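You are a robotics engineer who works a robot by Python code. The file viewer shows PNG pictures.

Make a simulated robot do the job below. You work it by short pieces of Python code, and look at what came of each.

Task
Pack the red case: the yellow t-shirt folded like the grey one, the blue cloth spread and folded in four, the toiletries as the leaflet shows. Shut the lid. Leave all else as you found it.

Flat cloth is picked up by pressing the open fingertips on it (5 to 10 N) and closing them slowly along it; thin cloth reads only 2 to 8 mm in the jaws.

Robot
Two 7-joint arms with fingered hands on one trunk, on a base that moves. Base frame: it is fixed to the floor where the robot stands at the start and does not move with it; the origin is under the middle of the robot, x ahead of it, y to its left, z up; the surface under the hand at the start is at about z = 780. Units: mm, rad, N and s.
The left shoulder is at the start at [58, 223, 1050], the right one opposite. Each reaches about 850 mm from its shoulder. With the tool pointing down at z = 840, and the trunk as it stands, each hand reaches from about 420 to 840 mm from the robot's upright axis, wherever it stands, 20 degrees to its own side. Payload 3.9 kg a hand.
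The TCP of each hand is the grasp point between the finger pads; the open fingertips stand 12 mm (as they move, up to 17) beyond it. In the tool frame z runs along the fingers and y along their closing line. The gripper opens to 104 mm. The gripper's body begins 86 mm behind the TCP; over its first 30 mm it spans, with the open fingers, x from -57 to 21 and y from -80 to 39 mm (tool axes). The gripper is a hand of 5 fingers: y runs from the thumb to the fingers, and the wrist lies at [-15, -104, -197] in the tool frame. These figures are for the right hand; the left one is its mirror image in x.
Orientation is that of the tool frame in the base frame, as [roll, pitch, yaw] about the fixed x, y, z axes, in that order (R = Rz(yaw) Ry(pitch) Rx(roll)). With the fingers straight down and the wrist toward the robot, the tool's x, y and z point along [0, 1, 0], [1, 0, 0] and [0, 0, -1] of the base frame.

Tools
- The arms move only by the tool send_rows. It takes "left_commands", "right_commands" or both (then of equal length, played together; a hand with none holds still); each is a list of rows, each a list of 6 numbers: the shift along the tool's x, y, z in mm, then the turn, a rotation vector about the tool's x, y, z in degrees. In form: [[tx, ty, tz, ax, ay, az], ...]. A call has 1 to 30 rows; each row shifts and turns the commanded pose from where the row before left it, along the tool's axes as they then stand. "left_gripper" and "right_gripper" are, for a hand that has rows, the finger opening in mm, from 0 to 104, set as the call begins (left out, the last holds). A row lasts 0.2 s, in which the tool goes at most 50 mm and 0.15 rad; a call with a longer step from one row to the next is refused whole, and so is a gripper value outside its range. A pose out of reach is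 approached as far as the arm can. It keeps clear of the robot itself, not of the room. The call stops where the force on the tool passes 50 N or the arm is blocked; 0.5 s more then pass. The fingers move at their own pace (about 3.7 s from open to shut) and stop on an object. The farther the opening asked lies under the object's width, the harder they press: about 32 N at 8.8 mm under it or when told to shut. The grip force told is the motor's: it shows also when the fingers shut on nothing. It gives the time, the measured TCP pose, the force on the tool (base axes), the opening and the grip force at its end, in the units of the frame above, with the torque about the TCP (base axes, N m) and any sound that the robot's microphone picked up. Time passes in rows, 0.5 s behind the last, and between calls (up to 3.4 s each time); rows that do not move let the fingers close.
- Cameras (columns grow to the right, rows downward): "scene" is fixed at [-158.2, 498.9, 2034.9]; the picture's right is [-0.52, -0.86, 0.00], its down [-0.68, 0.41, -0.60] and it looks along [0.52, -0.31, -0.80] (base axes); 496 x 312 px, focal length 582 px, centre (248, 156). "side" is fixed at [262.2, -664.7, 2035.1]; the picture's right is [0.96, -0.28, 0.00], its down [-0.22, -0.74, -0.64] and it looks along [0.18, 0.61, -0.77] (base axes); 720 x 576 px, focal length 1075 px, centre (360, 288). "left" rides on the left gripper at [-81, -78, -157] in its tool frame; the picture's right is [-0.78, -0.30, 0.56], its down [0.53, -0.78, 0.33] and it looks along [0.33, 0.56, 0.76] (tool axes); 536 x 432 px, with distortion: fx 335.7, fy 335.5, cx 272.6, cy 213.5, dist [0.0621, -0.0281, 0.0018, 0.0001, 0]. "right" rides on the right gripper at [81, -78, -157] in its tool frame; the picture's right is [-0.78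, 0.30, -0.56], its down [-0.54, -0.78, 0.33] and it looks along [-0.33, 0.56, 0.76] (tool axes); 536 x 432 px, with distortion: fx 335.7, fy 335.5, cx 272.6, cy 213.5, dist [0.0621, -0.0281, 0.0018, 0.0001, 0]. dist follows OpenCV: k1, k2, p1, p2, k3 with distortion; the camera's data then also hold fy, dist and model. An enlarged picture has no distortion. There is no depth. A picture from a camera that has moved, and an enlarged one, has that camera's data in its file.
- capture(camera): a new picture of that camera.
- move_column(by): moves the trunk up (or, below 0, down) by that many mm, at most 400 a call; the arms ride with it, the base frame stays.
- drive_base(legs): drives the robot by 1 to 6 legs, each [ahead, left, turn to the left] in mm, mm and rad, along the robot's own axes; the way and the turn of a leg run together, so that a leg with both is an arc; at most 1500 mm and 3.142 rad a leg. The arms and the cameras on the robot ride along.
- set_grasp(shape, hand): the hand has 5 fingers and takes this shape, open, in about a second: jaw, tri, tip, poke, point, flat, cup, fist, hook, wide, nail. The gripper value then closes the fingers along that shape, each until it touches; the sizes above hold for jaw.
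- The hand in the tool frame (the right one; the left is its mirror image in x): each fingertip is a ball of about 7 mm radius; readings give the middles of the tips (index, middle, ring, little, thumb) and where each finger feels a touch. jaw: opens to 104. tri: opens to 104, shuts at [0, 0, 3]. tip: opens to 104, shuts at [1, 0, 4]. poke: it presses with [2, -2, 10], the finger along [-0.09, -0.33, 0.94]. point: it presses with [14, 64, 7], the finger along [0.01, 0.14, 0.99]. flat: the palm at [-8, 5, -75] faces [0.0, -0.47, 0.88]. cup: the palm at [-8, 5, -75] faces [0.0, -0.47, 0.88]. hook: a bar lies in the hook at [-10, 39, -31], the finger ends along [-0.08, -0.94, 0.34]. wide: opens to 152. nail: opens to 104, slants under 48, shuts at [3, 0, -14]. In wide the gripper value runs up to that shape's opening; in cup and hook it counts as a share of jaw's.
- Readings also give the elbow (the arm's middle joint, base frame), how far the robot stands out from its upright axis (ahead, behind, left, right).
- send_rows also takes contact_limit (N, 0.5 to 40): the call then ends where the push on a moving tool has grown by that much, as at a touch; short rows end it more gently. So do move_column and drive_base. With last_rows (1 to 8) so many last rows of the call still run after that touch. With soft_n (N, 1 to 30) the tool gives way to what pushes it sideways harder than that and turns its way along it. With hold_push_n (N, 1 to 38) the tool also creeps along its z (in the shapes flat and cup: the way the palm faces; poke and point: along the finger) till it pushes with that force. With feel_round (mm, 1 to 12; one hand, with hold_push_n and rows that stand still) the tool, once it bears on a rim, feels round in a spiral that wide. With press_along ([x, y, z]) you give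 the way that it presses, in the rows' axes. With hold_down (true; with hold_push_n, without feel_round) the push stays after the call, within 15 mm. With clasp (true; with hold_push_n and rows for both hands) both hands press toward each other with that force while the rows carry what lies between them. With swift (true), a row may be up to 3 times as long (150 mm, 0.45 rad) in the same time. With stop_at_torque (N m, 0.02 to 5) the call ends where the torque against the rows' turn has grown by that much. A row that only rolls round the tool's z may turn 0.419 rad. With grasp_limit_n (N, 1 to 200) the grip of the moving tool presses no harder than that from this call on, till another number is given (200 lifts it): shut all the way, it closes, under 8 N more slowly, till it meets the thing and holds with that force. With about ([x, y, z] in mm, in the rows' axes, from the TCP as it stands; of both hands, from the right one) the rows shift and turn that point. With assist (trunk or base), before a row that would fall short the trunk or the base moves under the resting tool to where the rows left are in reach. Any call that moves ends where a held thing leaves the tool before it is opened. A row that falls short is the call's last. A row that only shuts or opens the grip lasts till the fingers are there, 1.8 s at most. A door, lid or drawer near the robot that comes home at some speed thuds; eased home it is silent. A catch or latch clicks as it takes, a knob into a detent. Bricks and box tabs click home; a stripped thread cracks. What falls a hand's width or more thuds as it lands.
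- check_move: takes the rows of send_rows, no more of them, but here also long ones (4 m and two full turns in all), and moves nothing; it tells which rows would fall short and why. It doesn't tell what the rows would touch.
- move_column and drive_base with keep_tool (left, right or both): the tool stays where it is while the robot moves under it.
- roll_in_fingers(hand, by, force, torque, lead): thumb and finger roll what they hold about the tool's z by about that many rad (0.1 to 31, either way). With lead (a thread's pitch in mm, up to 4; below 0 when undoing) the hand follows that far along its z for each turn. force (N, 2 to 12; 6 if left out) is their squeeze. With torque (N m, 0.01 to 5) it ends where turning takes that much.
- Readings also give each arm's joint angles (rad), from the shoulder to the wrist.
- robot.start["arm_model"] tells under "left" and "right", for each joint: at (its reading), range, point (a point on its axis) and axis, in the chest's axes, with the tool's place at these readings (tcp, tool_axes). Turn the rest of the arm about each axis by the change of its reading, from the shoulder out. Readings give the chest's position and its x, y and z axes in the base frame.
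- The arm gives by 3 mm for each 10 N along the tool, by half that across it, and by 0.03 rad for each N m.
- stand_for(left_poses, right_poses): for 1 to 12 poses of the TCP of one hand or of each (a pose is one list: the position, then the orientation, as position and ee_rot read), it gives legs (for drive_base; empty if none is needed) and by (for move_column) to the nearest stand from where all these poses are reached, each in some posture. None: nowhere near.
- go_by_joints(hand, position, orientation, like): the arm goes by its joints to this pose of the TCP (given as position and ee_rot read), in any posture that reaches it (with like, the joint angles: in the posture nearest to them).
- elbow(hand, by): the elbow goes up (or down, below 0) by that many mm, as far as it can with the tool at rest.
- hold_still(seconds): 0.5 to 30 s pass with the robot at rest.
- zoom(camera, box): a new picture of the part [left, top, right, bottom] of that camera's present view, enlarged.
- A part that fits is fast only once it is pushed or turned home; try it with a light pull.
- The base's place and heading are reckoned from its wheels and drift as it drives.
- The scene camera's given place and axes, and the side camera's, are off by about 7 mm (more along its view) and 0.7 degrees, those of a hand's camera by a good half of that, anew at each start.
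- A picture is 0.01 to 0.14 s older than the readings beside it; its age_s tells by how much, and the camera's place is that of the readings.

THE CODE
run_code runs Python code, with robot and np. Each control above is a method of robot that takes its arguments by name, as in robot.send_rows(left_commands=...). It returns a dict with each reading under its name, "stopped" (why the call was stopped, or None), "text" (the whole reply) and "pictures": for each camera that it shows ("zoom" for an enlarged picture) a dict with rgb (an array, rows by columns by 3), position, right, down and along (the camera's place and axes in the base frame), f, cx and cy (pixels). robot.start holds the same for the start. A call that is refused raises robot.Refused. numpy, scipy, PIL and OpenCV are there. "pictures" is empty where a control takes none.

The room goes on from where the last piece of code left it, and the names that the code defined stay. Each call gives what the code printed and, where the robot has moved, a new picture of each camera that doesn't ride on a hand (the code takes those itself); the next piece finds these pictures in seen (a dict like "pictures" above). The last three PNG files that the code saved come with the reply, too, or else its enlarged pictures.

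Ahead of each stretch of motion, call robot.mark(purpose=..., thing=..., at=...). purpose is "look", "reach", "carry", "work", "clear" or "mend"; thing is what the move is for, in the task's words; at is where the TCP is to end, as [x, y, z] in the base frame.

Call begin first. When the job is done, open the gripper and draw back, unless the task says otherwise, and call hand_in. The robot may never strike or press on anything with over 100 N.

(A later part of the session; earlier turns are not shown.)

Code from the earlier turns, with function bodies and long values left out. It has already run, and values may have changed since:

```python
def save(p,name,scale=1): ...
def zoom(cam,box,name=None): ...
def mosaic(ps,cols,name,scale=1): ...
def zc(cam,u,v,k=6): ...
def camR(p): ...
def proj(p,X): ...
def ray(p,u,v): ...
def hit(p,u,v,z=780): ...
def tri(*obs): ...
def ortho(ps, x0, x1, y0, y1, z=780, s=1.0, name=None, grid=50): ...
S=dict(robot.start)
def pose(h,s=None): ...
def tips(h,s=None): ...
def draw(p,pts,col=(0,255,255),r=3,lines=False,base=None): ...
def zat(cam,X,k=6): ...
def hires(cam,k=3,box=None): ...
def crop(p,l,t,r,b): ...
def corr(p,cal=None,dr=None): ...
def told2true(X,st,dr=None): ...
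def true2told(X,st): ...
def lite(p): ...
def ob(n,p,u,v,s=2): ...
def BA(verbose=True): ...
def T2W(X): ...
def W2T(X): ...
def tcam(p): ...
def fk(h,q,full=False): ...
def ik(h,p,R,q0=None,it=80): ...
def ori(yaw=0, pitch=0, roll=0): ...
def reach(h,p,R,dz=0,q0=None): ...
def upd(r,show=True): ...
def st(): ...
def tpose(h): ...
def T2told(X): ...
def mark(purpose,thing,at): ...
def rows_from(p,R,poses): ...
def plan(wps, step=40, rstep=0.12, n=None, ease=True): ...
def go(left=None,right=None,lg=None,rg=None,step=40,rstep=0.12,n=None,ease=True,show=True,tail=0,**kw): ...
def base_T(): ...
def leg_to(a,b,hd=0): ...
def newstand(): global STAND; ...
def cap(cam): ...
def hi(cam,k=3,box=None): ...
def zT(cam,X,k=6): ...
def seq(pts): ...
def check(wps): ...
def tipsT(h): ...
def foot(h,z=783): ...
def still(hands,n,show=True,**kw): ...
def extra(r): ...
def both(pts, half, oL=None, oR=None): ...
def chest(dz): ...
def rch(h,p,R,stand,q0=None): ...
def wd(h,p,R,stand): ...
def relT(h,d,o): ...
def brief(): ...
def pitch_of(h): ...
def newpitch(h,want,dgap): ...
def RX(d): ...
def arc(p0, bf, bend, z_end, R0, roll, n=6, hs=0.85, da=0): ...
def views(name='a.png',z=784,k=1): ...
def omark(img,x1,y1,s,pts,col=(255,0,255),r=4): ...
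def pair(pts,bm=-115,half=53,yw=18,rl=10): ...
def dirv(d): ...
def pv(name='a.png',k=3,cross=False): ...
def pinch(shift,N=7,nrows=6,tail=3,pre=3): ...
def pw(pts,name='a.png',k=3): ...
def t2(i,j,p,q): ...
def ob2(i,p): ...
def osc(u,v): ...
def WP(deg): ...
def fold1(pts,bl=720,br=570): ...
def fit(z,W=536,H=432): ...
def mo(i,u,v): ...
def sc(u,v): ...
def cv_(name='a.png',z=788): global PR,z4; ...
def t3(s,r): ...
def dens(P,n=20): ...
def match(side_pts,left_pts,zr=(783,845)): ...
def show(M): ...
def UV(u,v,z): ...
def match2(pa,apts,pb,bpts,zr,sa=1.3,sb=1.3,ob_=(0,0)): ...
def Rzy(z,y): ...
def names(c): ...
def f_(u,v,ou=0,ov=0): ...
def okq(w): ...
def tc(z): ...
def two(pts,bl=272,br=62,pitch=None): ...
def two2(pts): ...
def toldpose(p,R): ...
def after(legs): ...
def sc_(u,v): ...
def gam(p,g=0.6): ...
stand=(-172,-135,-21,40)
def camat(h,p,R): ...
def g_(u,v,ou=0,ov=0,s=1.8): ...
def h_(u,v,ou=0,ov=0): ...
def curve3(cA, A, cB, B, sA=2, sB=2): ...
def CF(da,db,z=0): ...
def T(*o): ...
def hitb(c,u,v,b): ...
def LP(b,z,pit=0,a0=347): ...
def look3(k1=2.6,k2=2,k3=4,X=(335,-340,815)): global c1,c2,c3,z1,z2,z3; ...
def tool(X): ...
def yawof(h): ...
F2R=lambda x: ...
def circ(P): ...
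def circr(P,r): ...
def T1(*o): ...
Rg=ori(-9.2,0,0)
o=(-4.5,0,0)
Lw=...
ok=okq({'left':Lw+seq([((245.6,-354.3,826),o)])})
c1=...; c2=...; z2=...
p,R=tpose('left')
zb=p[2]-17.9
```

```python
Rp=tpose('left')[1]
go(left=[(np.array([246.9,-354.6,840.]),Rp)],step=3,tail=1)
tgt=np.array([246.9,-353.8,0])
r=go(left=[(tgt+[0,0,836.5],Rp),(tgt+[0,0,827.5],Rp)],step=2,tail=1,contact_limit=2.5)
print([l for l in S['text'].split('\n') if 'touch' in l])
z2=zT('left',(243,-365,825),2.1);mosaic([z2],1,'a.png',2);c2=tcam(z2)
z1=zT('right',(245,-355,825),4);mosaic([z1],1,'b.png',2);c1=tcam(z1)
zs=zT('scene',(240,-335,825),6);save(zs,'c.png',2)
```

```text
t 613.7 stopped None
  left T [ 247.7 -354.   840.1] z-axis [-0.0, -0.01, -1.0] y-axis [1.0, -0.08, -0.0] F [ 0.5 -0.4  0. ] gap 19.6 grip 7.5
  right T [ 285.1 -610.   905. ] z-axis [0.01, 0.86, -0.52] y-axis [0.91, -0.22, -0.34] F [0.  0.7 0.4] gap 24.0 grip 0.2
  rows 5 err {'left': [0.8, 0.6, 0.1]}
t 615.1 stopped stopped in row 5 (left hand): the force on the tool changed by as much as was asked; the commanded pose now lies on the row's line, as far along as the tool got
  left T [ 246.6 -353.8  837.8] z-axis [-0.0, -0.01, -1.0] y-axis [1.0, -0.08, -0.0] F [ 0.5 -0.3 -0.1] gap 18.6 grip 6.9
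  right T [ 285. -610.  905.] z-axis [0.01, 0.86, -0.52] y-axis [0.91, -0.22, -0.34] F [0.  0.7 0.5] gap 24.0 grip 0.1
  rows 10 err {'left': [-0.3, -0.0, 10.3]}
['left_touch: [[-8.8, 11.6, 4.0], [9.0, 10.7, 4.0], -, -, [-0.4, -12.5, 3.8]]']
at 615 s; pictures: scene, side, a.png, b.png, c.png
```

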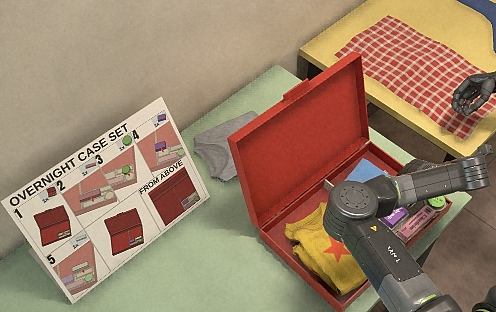

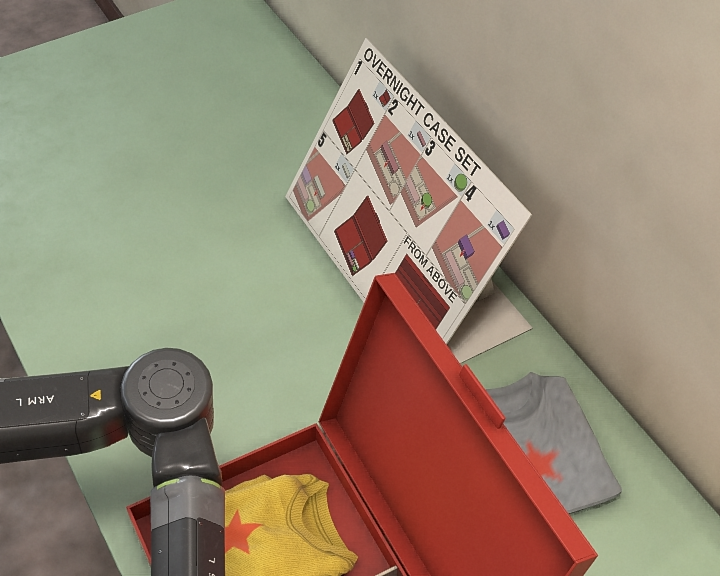

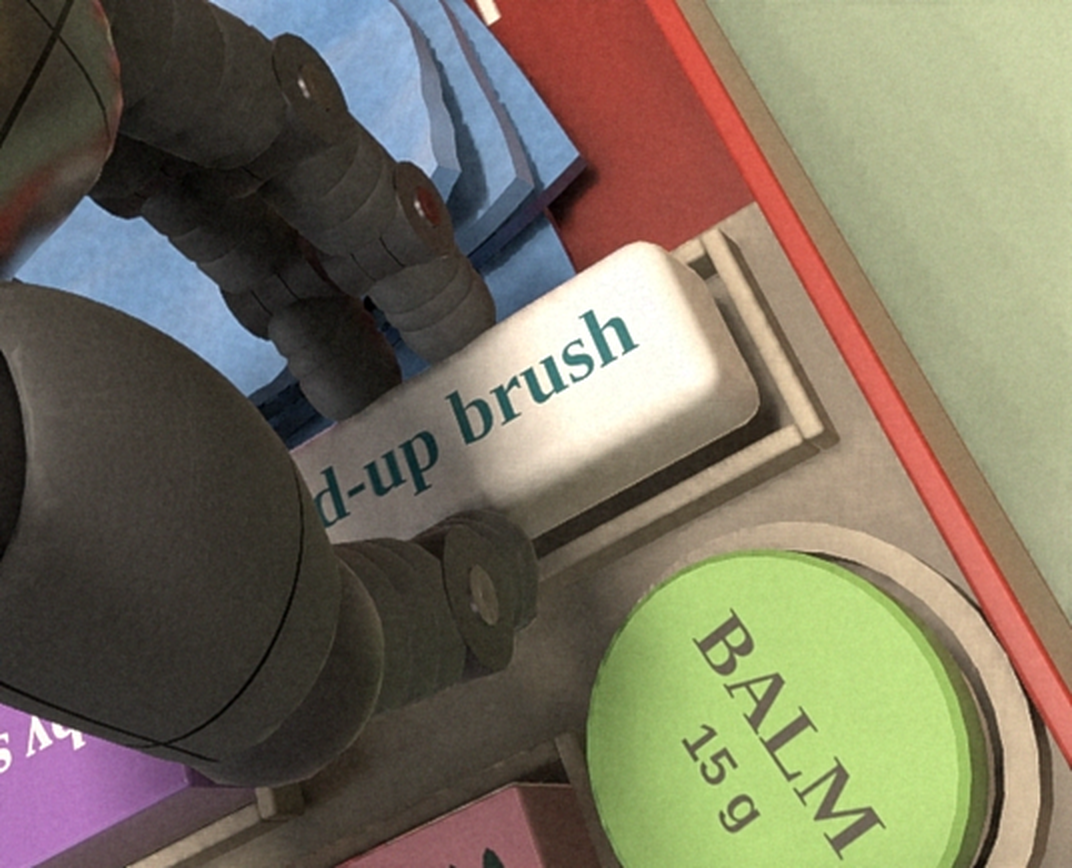

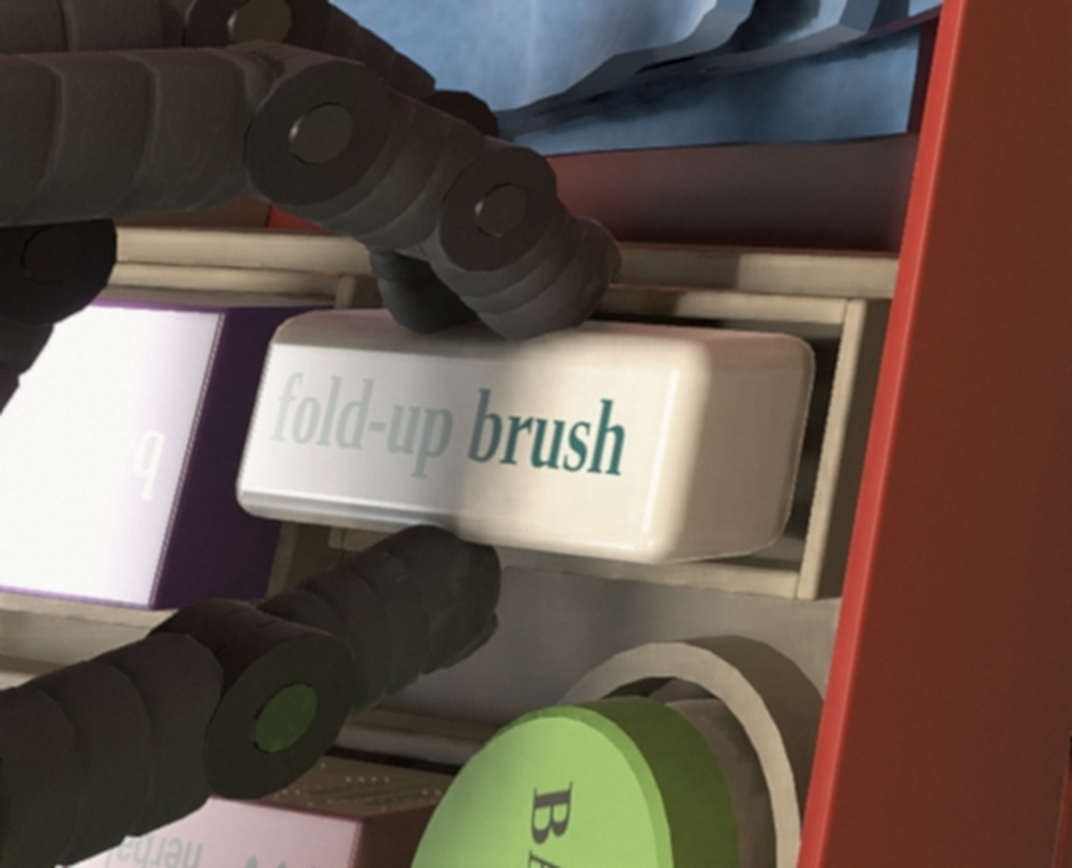

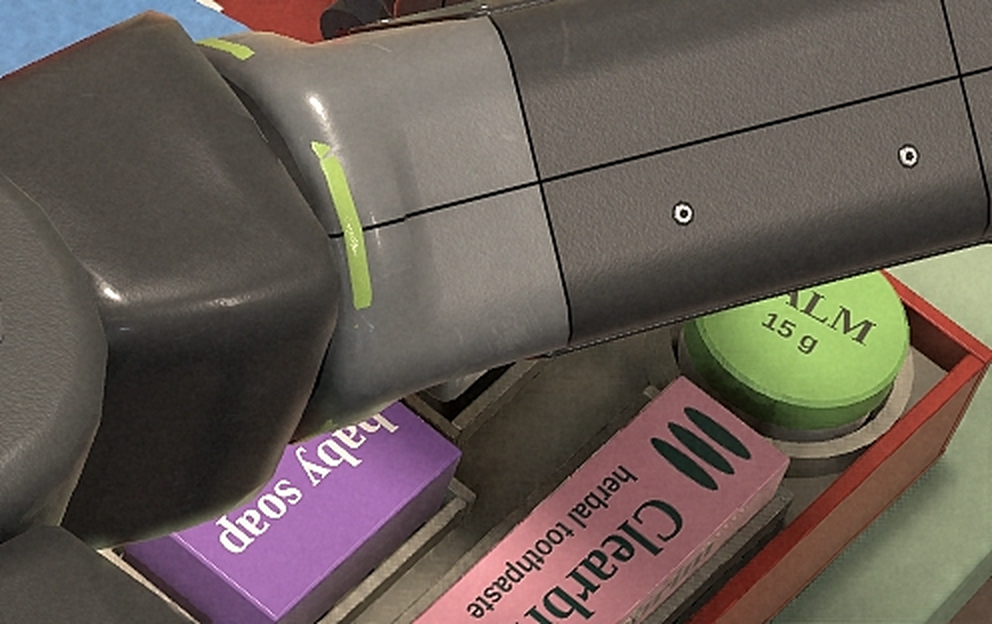

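```python
r=go(left=[(np.array([246.7,-353.9,827.8]),Rp)],step=2.2,tail=1,contact_limit=4)
print([l for l in S['text'].split('\n') if 'touch' in l])
z2=zT('left',(243,-365,825),2.1);mosaic([z2],1,'a.png',2);c2=tcam(z2)
z1=zT('right',(245,-355,825),4);mosaic([z1],1,'b.png',2);c1=tcam(z1)
```

```text
t 617.3 stopped stopped in row 8 (left hand): the force on the tool changed by as much as was asked; the commanded pose now lies on the row's line, as far along as the tool got
  left T [ 247.4 -353.5  830.8] z-axis [-0.0, -0.01, -1.0] y-axis [1.0, -0.08, -0.0] F [ 0.1 -0.7  1.3] gap 18.7 grip 7.2
  right T [ 285.2 -609.9  904.7] z-axis [0.01, 0.86, -0.52] y-axis [0.91, -0.22, -0.34] F [0.1 0.7 0.5] gap 24.0 grip 0.1
  rows 8 err {'left': [0.7, 0.4, 3.0]}
['left_touch: [[-8.7, 10.4, 3.8], [9.0, 11.2, 2.7], -, -, [-0.2, -13.2, 2.8]]']
at 617 s; pictures: scene, side, a.png, b.png
```

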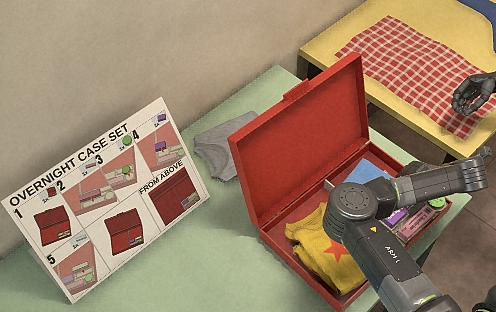

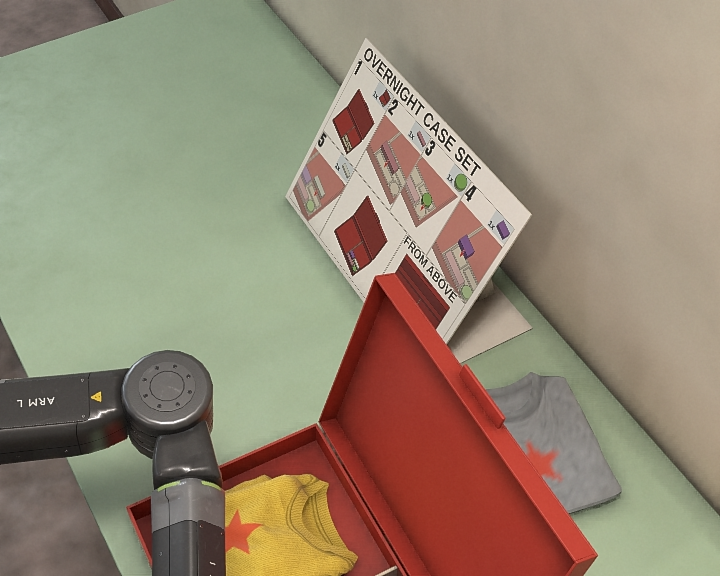

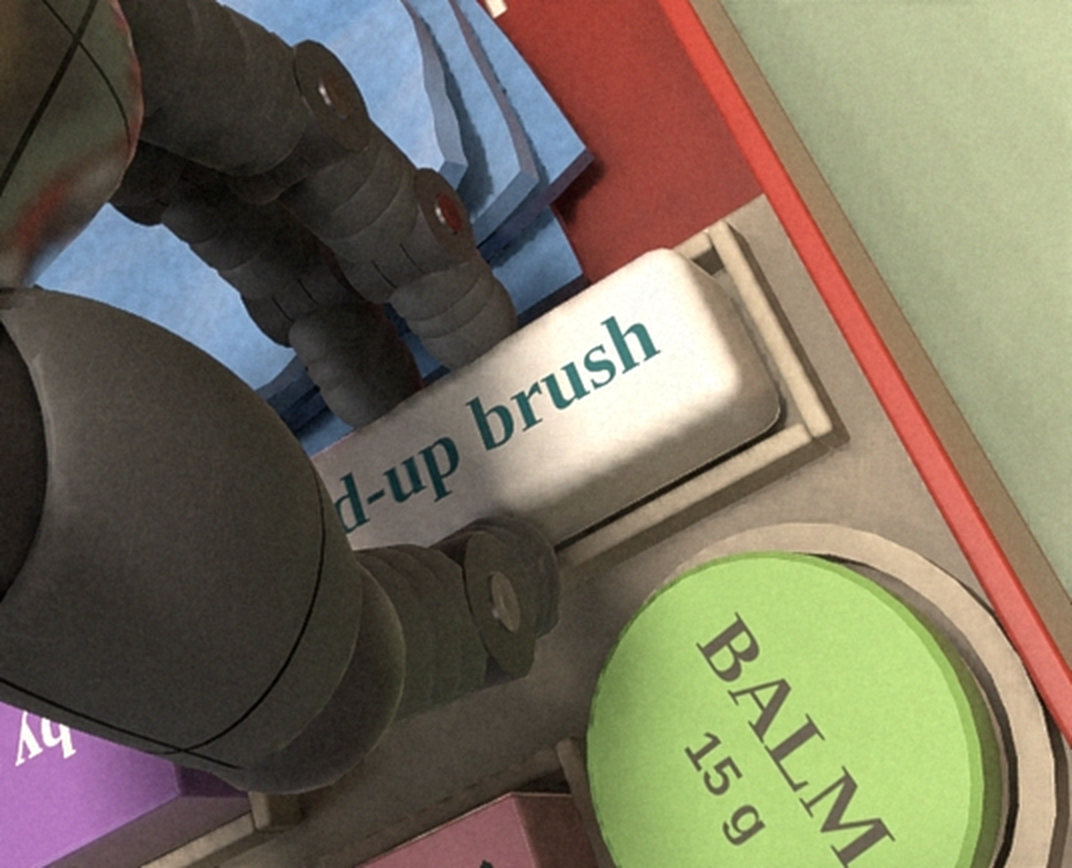

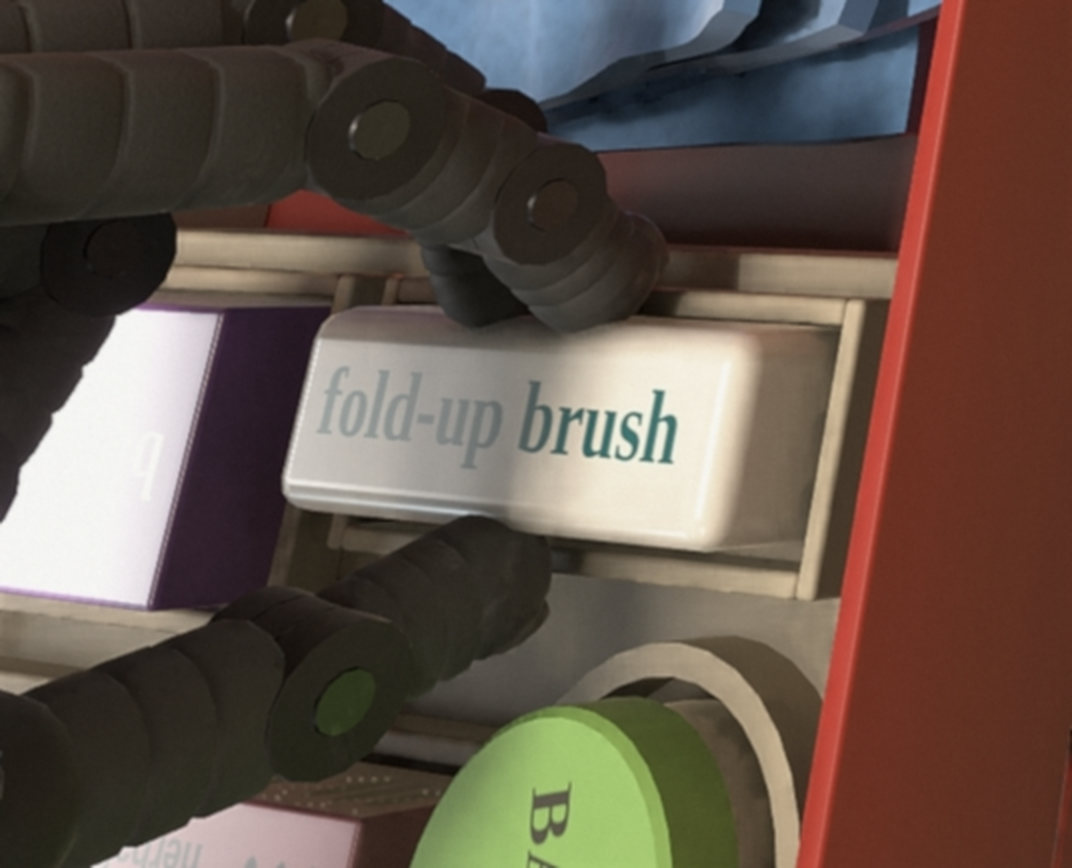

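```python
print('h',T1((c2,657,353),(c1,675,463)),'b',T1((c2,469,401),(c1,528,383)),'p foot',T1((c2,443,508),(c1,472,468)))
print(tipsT('left').round(1))
ps=hi('side',3);cs=tcam(ps);pc=hi('scene',4);cc=tcam(pc)
zl=zT('scene',(520,-210,1075),4);save(zl,'a.png',2)
zl2=zT('side',(520,-210,1075),3);save(zl2,'b.png',1.5)
```

```text
h ([241.2, -385.7, 829.1], [0.1, 0.1]) b ([250.7, -360.3, 830.4], [0.2, 0.2]) p foot ([241.5, -349.3, 827.8], [0.3, 0.3])
[[ 263.  -363.4  827.1]
 [ 263.9 -345.8  827.4]
 [ 245.6 -327.4  895.9]
 [ 246.2 -315.6  901.4]
 [ 229.9 -351.8  828.2]]
at 617 s; pictures: a.png, b.png
```

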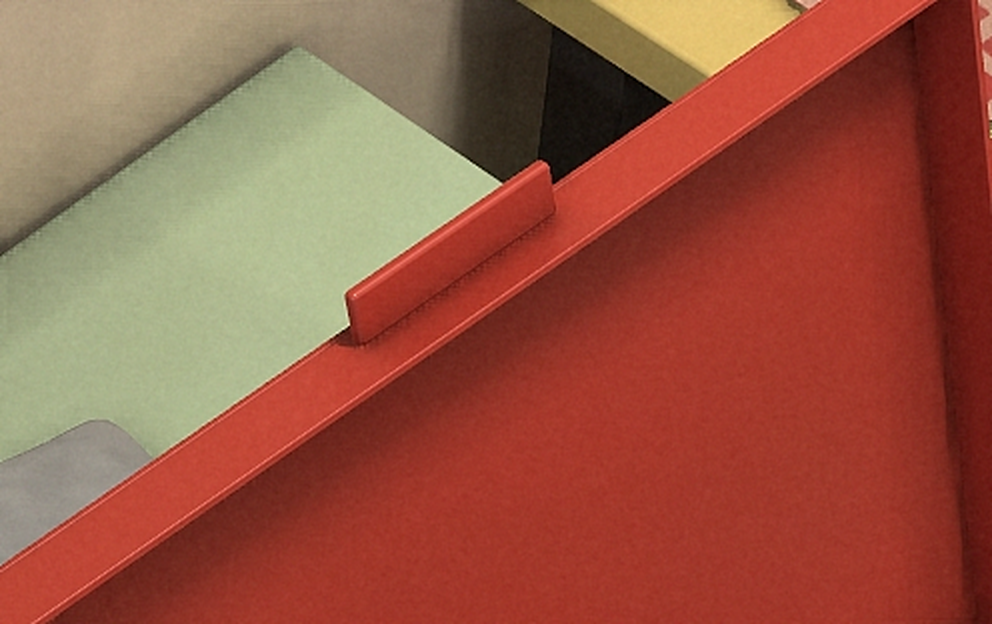

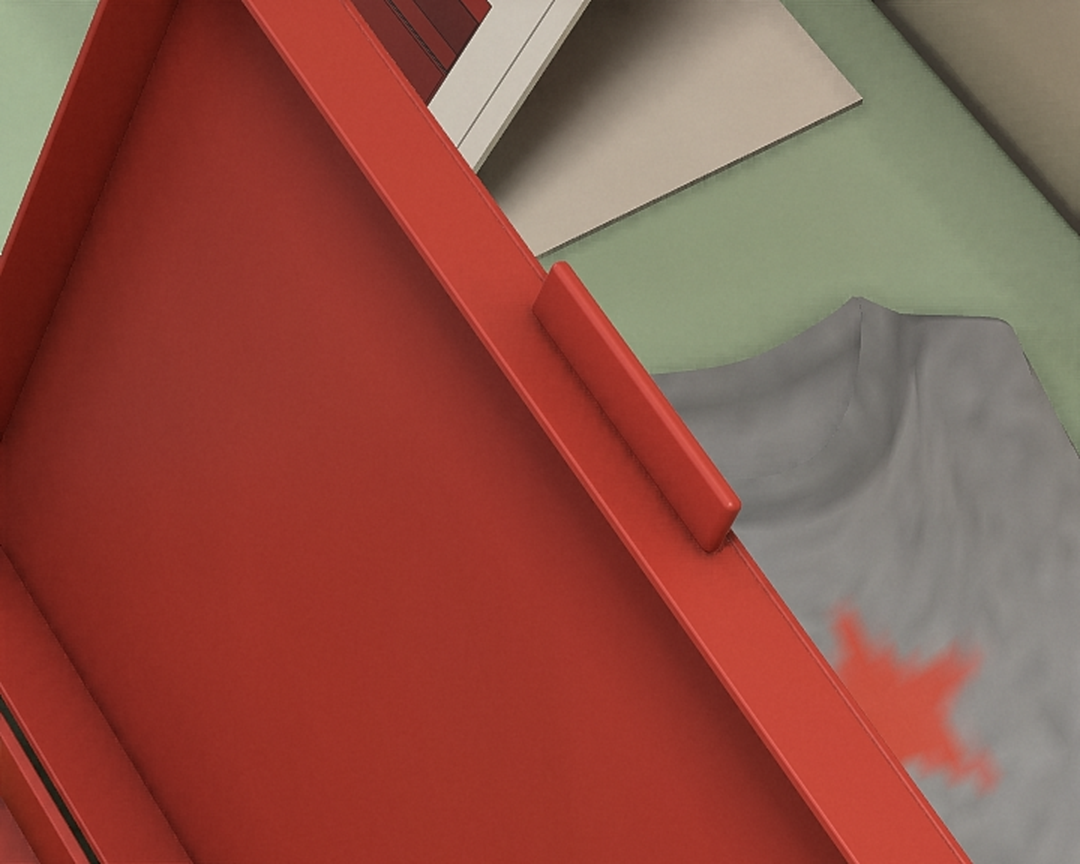

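```python
ca=tcam(zl);cb=tcam(zl2)
for k,A,B in[('Ltop',(352,293),(560,263)),('Rtop',(543,162),(738,505)),('Lbase',(358,345),(534,312)),('Rbase',(555,212),(710,552))]:
    X,r=tri((ca,A[0]/2,A[1]/2),(cb,B[0]/1.5,B[1]/1.5));print(k,X.round(1),r,F2R(X[:2]).round(1))
za=zT('scene',(445,-8,830),6);zb=zT('side',(445,-8,830),6);zc_=zT('scene',(535,-10,1070),6);zd=zT('side',(535,-10,1070),6)
mosaic([za,zb,zc_,zd],2,'a.png',1)
z1=zT('right',(430,-420,825),4);mosaic([gam(z1,0.7)],1,'b.png',2)
print([l for l in S['text'].split('\n') if 'ahead' in l or 'stands' in l or 'chest' in l or 'elbow' in l])
```

```text
Ltop [ 546.4 -177.6 1086.7] [0.2 0.2] [ 554.8 -192.8]
Rtop [ 544.  -255.5 1085.7] [0.1 0.1] [ 549.  -270.5]
Lbase [ 541.5 -176.7 1069.3] [0.7 0.7] [ 550.  -191.6]
Rbase [ 537.8 -255.5 1070.1] [0.2 0.2] [ 542.8 -270.2]
['left_elbow: [248.0, -9.0, 1067.0]', 'right_elbow: [19.0, -679.0, 1062.0]', 'stands out: [660.0, 410.0, 280.0, 540.0]', 'chest position: [-149.1, -174.3, 1098.5]', 'chest axes: [[0.9799, -0.1635, -0.1145], [0.1649, 0.9863, 0.0021], [0.1126, -0.0209, 0.9934]]']
at 617 s; pictures: a.png, b.png
```

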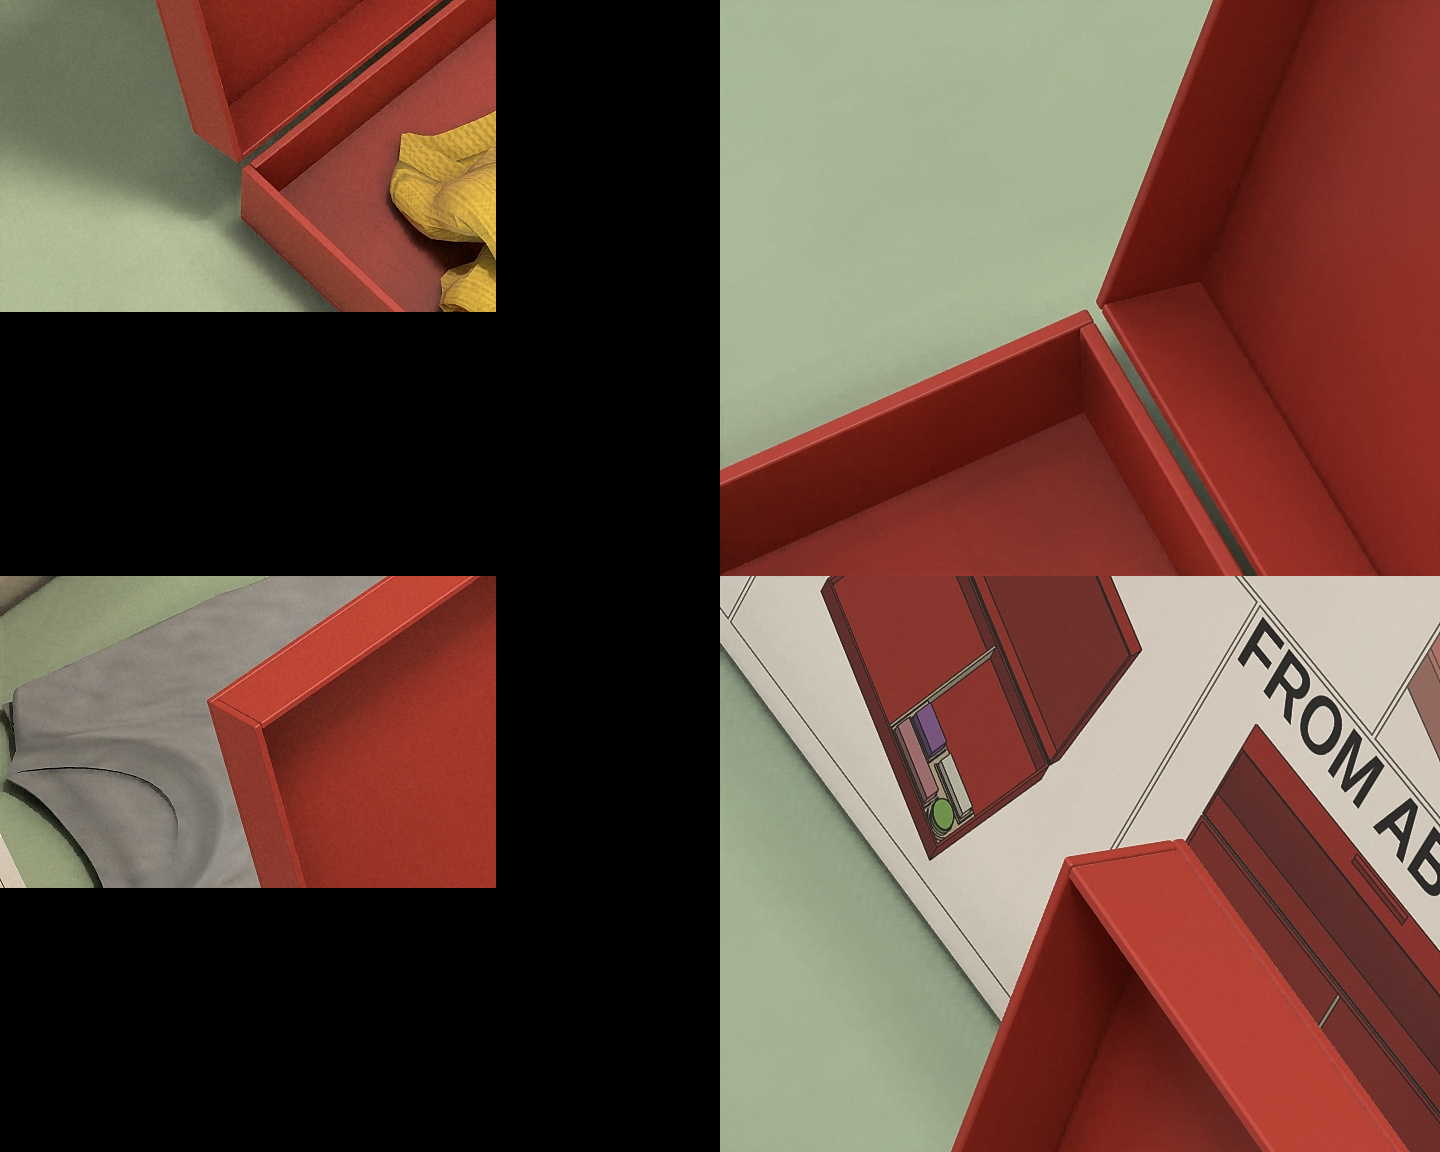

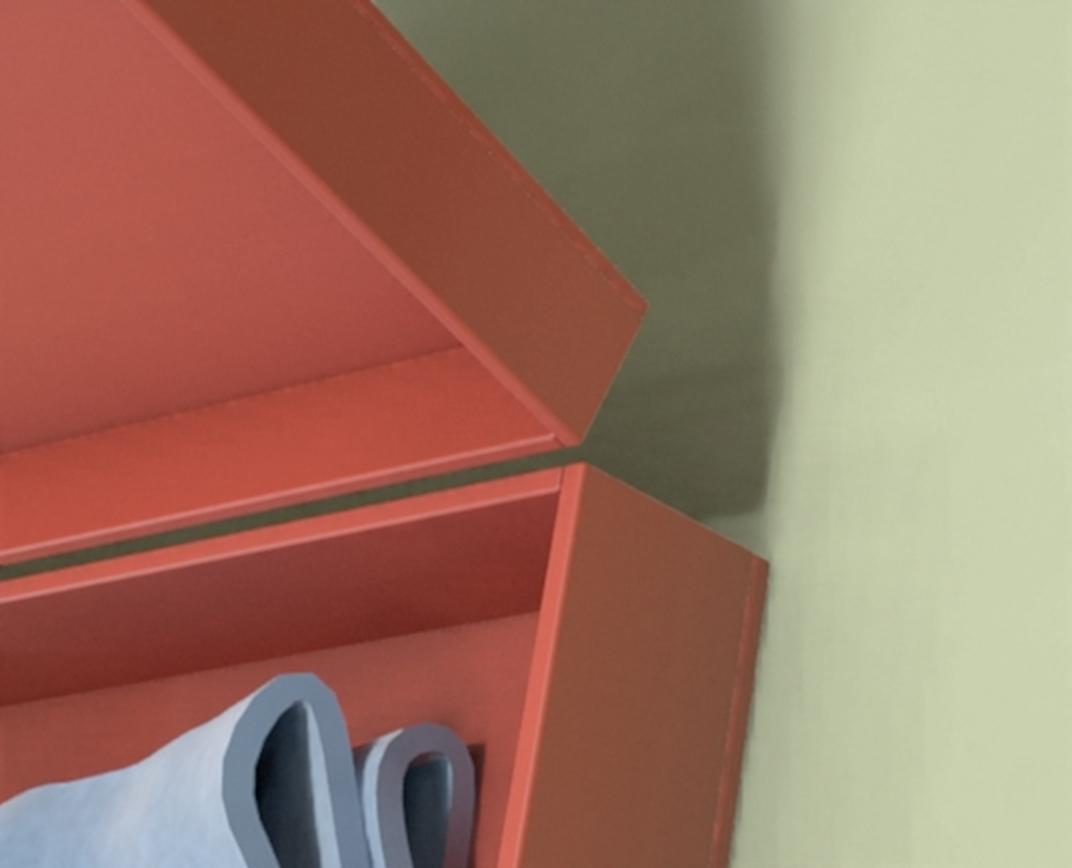

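```python
Ca,Cb,Cc,Cd=[tcam(z) for z in(za,zb,zc_,zd)]
pts={}
for k,(c,u,v),(d,x,y) in[('baseBL',(Ca,244,168),(Cb,1087-720,311)),('lidBL',(Ca,239,163),(Cb,1098-720,304)),('rimTL',(Cc,258,727-576),(Cd,1066-720,858-576)),('skinTL',(Cc,208,702-576),(Cd,1184-720,840-576))]:
    X,r=tri((c,u,v),(d,x,y));pts[k]=X;print(k,X.round(1),r,F2R(X[:2]).round(1))
c1=tcam(z1);print('BR top',hit(c1,584/2,463/2,818).round(1),'bottom',hit(c1,769/2,564/2,780).round(1))
cy=np.radians(-2.0);nv=np.array([np.cos(cy),np.sin(cy)])
sec=lambda X:np.array([(np.array(X[:2])-pts['baseBL'][:2])@nv,X[2]-pts['baseBL'][2]])
for k,X in list(pts.items())+[('tabLtop',[546.4,-177.6,1086.7]),('tabRtop',[544,-255.5,1085.7]),('tabLbase',[541.5,-176.7,1069.3]),('tabRbase',[537.8,-255.5,1070.1])]: print(k,sec(X).round(1))
print(base_T())
```

```text
baseBL [446.6  -7.6 818.9] [0. 0.] [462.7 -18.5]
lidBL [449.4  -7.6 819.5] [0. 0.] [465.5 -18.6]
rimTL [ 531.   -11.2 1075.4] [0. 0.] [546.8 -25.9]
skinTL [ 557.9  -11.8 1065.6] [0.1 0.1] [573.7 -27.7]
BR top [ 427.5 -423.6  818. ] bottom [ 426.4 -424.4  780. ]
baseBL [0. 0.]
lidBL [2.8 0.6]
rimTL [ 84.5 256.5]
skinTL [111.4 246.7]
tabLtop [105.7 267.8]
tabRtop [106.  266.8]
tabLbase [100.8 250.4]
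tabRbase [ 99.8 251.2]
(array([-162.7, -121.6]), np.float64(-0.3791494920590237))
at 617 s; pictures: none, as the robot has not moved
```

```python
HG=np.array([446.3,-222.,819.]);LY=-4.6
def lidpt(phi,r,h,lat=0):
    n=np.array([np.cos(np.radians(LY)),np.sin(np.radians(LY)),0]);l=np.array([-n[1],n[0],0]);z=np.array([0,0,1.]);f=np.radians(phi)
    return HG+r*(-np.cos(f)*n+np.sin(f)*z)+h*(np.sin(f)*n+np.cos(f)*z)+lat*l
def lidpose(phi,pitch,g,rt=281.5,ht=10.0,yaw=0,lat=0):
    R=ori(LY+yaw,pitch,0);return lidpt(phi,rt,ht,lat)-R@[0,-(g/2+8.3),3],R
for name,p0,p1 in[('A',-10,50),('B',0,45),('C',10,40),('D',0,30),('E',-10,30)]:
    W=[lidpose(f,p0+(p1-p0)*(107.7-f)/107.7,14 if f>40 else 24) for f in(107.7,90,70,50,30,15,0)]
    print(name,[wd('left',p,R,stand) for p,R in W],[okq({'left':[(np.array([300,-280,1000.]),ori(-5,0,0))]+[w]}) for w in (W[0],W[4],W[5],W[6])])
    r=robot.stand_for(left_poses=[toldpose(p,R) for p,R in W]);print('  ',r.get('legs'),r.get('by'),after(r['legs']) if r.get('legs') else r['text'][:200])
```

```text
A [638, 536, 417, 308, 244, 248, 299] [True, True, False, False]
   [[0.0, 0.0, -0.262]] 100.0 (-163, -122, np.float64(-36.7))
B [602, 510, 402, 303, 244, 245, 288] [True, True, True, False]
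   [[0.0, 0.0, -0.262]] 100.0 (-163, -122, np.float64(-36.7))
C [567, 485, 388, 299, 245, 243, 279] [True, True, True, False]
   [[0.0, 0.0, -0.262]] 100.0 (-163, -122, np.float64(-36.7))
D [602, 519, 419, 324, 258, 243, 266] [True, True, True, True]
   [[0.0, 0.0, -0.262]] 100.0 (-163, -122, np.float64(-36.7))
E [638, 548, 440, 337, 263, 243, 266] [True, True, True, True]
   [[0.0, 0.0, -0.262]] 100.0 (-163, -122, np.float64(-36.7))
at 617 s; pictures: scene, side
```

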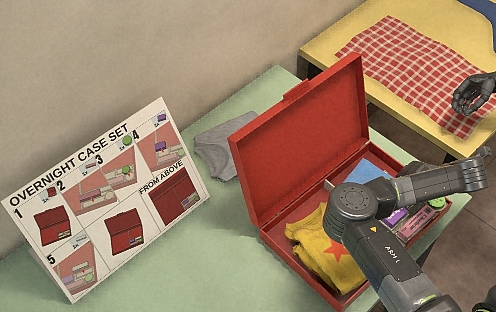

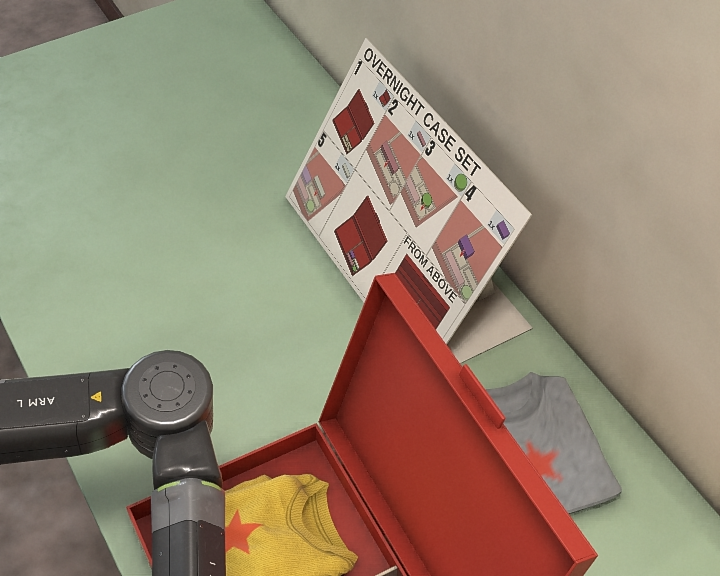

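```python
def sched(phi,p1): return np.interp(phi,[0,15,30,50,70,90,107.7],[p1,p1-2,p1-5,22,12,0,-9])
for p1,lat,yw in[(32,0,0),(35,-15,0),(38,-15,0),(36,-15,8),(40,-20,10)]:
    W=[lidpose(f,sched(f,p1),g,lat=lat,yaw=yw*(1-f/107.7)) for f,g in((107.7,14),(90,14),(70,14),(50,16),(30,28),(15,38),(0,42),(-1.5,42))]
    pe,Re=W[-1];Wd=[(pe+[-16,0,0],Re),(pe+[-18,0,40],ori(LY+yw,p1-8,0)),(pe+[10,-10,120],ori(LY,10,0))]
    pre=[(np.array([300,-300,1000.]),ori(-5,0,0)),(W[0][0]+[5,0,40],W[0][1])]
    print(p1,lat,yw,okq({'left':pre+W}),okq({'left':pre+W+Wd}),pe.round(0))
r=check({'left':pre+W+Wd})
```

```text
32 0 0 False False [ 189. -201.  840.]
35 -15 0 False False [ 187. -216.  841.]
38 -15 0 False False [ 186. -216.  842.]
36 -15 8 False False [ 186. -213.  841.]
40 -20 10 False False [ 184. -217.  843.]
left hand would fall short: row 2, 3, 9, 10, 11 (row 2: the arm is stretched; short by 24.0 mm and 0.017 rad; another posture of the arm reaches the last pose; with assist the robot looks for a place from which the rows are in reach)
at 617 s; pictures: scene, side
```

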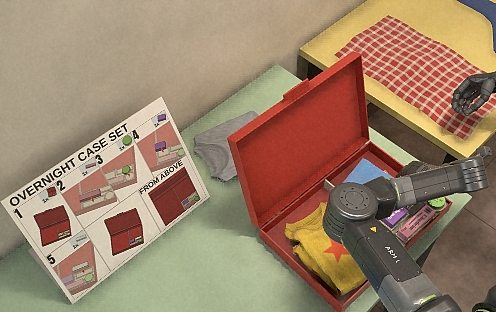

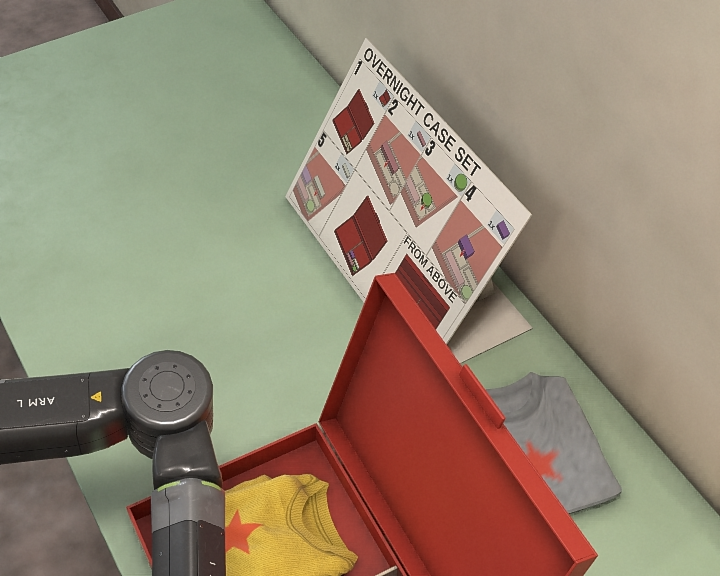

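```python
import re
def fails(w):
    kw={h+'_commands':rows_from(*tpose(h),[(np.array(p,float),R) for p,R in x]) for h,x in w.items()}
    t=robot.check_move(**kw)['text'];return 'OK' if 'every row' in t else re.search(r'row [\d, ]+\([^;]*;[^;]*',t).group(0)
def sched(phi,p0,p1): return np.interp(phi,[0,15,30,50,70,90,107.7],[p1,p1-2,p1-5,22,13,p0+4,p0])
for dz in(0,80):
  for p0,p1,lat,yw in[(0,30,0,0),(0,32,0,0),(0,35,0,0),(-5,35,10,0),(0,35,-15,0),(0,35,10,-12),(0,35,0,12),(0,40,0,0)]:
    W=[lidpose(f,sched(f,p0,p1),g,lat=lat,yaw=yw*(1-f/107.7)) for f,g in((107.7,14),(90,14),(70,14),(50,16),(30,28),(15,38),(0,42),(-1.5,42))]
    pe,Re=W[-1];Wd=[(pe+[-16,0,0],Re),(pe+[-18,0,40],ori(LY+yw,p1-8,0)),(pe+[10,-10,120],ori(LY,10,0))]
    pre=[(np.array([300,-300,1000.]),ori(-5,0,0)),(W[0][0]+[0,0,30],ori(LY,p0+8,0))]
    print(dz,p0,p1,lat,yw,fails({'left':[(p-[0,0,dz],R) for p,R in pre+W+Wd]}))
print([ (dz,chest(dz)[0].round(0)) for dz in(0,40,80,120,160)])
```

```text
0 0 30 0 0 OK
0 0 32 0 0 row 11 (row 11: joint 6, 7 at its end (1 is at the shoulder); short by 10.0 mm and 0.0 rad
0 0 35 0 0 row 9, 10, 11 (row 9: joint 6, 7 at its end (1 is at the shoulder); short by 13.0 mm and 0.017 rad
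0 -5 35 10 0 row 9, 10, 11 (row 9: joint 6, 7 at its end (1 is at the shoulder); short by 25.0 mm and 0.017 rad
0 0 35 -15 0 row 11 (row 11: joint 6, 7 at its end (1 is at the shoulder); short by 17.0 mm and 0.0 rad
0 0 35 10 -12 row 7, 8, 9, 10, 11, 12, 13 (row 7: joint 4 at its end (1 is at the shoulder); short by 19.0 mm and 0.035 rad
0 0 35 0 12 row 9, 10, 11 (row 9: joint 6, 7 at its end (1 is at the shoulder); short by 37.0 mm and 0.035 rad
0 0 40 0 0 row 9, 10, 11 (row 9: joint 6, 7 at its end (1 is at the shoulder); short by 56.0 mm and 0.035 rad
80 0 30 0 0 row 11 (row 11: joint 6, 7 at its end (1 is at the shoulder); short by 9.0 mm and 0.0 rad
80 0 32 0 0 row 9, 10, 11 (row 9: joint 6, 7 at its end (1 is at the shoulder); short by 12.0 mm and 0.017 rad
80 0 35 0 0 row 9, 10, 11 (row 9: joint 6, 7 at its end (1 is at the shoulder); short by 55.0 mm and 0.035 rad
80 -5 35 10 0 row 9, 10, 11 (row 9: joint 6, 7 at its end (1 is at the shoulder); short by 67.0 mm and 0.035 rad
80 0 35 -15 0 row 9, 10, 11 (row 9: joint 6, 7 at its end (1 is at the shoulder); short by 24.0 mm and 0.017 rad
80 0 35 10 -12 row 9, 10, 11 (row 9: joint 3, 6, 7 at its end (1 is at the shoulder); short by 36.0 mm and 0.017 rad
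80 0 35 0 12 row 8, 9, 10, 11, 12 (row 8: joint 6, 7 at its end (1 is at the shoulder); short by 9.0 mm and 0.017 rad
80 0 40 0 0 row 8, 9, 10, 11, 12 (row 8: joint 6, 7 at its end (1 is at the shoulder); short by 23.0 mm and 0.017 rad
[(0, array([  20.,   -2., 1056.])), (40, array([   6.,   -2., 1096.])), (80, array([  -8.,   -2., 1136.])), (120, array([ -21.,   -2., 1176.])), (160, array([ -35.,   -2., 1216.]))]
at 617 s; pictures: scene, side
```

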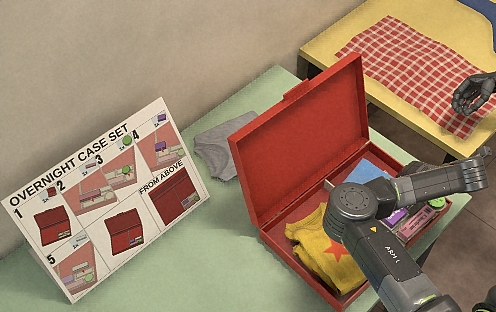

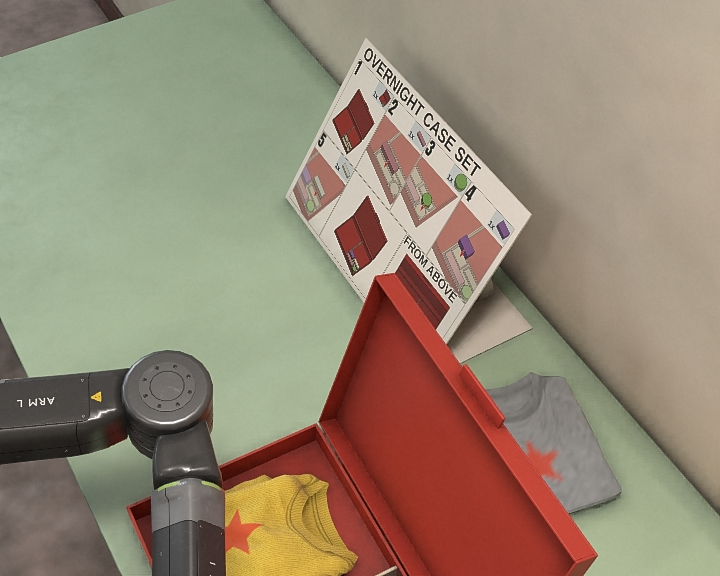

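```python
for p0,p1,lat,yw in[(-5,30,-22,0),(-5,33,-22,0),(-5,35,-22,0),(-5,35,-22,-6),(-5,38,-22,-6),(-5,35,-22,-12),(-5,38,-22,-12),(-5,42,-22,-12),(-8,33,-22,-5)]:
    W=[lidpose(f,sched(f,p0,p1),g,lat=lat,yaw=yw*(1-f/107.7)) for f,g in((107.7,14),(90,14),(70,14),(50,16),(30,28),(15,38),(0,42),(-1.5,42))]
    pe,Re=W[-1];Wd=[(pe+[-16,0,0],ori(LY+yw,p1-2,0)),(pe+[-18,-5,40],ori(LY+yw,p1-10,0)),(pe+[10,-20,120],ori(LY,10,0))]
    pre=[(np.array([300,-300,1000.]),ori(-5,0,0)),(W[0][0]+[0,0,30],ori(LY,p0+12,0))]
    print(p0,p1,lat,yw,fails({'left':pre+W+Wd}))
```

```text
-5 30 -22 0 OK
-5 33 -22 0 OK
-5 35 -22 0 OK
-5 35 -22 -6 OK
-5 38 -22 -6 row 9, 10, 11 (row 9: joint 6, 7 at its end (1 is at the shoulder); short by 7.0 mm and 0.0 rad
-5 35 -22 -12 OK
-5 38 -22 -12 OK
-5 42 -22 -12 row 9, 10, 11 (row 9: joint 6, 7 at its end (1 is at the shoulder); short by 35.0 mm and 0.017 rad
-8 33 -22 -5 OK
at 617 s; pictures: scene, side
```

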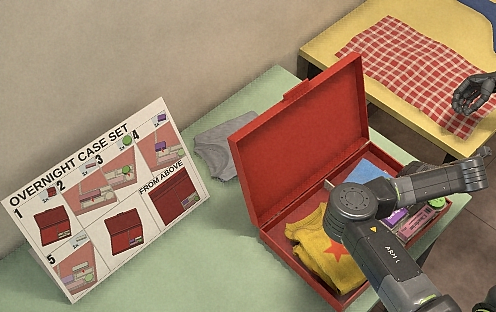

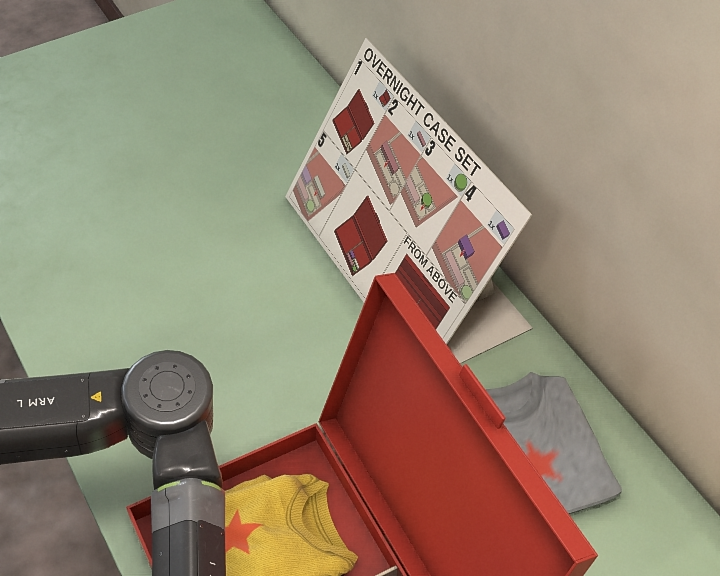

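```python
p,R=tpose('left')
mark('clear','white brush',p+[0,0,40])
upd(robot.send_rows(left_commands=[[0,0.5,-0.6,0,0,0]]+[[0.]*6]*2,left_gripper=30),False)
pe,Re=lidpose(107.7,-6,20,rt=278,ht=4,lat=-20);print(pe.round(1))
ph=np.array([pe[0],pe[1],1114.])
Lw=[(p+[0.5,0,35],R)]+seq([((300,-335,965),(-5,3,0)),((410,-290,1095),(-5,8,0)),((490,-258,1125),(LY,8,0)),(ph,(LY,4,0))])
print(fails({'left':Lw+[(pe,Re)]}))
if okq({'left':Lw+[(pe,Re)]}):
    go(left=Lw[:1],step=12,show=False,ease=False)
    mark('reach','lid',pe)
    go(left=Lw[1:],step=40,tail=2)
    z2=zT('left',(548,-240,1080),1.8);c2=tcam(z2);mosaic([gam(z2,0.8)],1,'a.png',2)
    z1=zT('right',(250,-330,815),2.0);mosaic([z1],1,'b.png',2)
    zs=zT('scene',(290,-230,815),2.6);save(zs,'c.png',2)
```

```text
[ 551.2 -250.5 1083.7]
OK
t 623.5 stopped None
  left T [ 551.9 -249.6 1114.4] z-axis [0.07, -0.01, -1.0] y-axis [0.99, -0.08, 0.07] F [ 0.4 -0.4  0.1] gap 28.5 grip 0.1
  right T [ 285.1 -610.2  905. ] z-axis [0.01, 0.86, -0.52] y-axis [0.91, -0.22, -0.34] F [-0.3  0.5  0.5] gap 24.0 grip 0.1
  rows 16 err {'left': [0.7, 0.9, 0.4]}
at 624 s; pictures: scene, side, a.png, b.png, c.png
```

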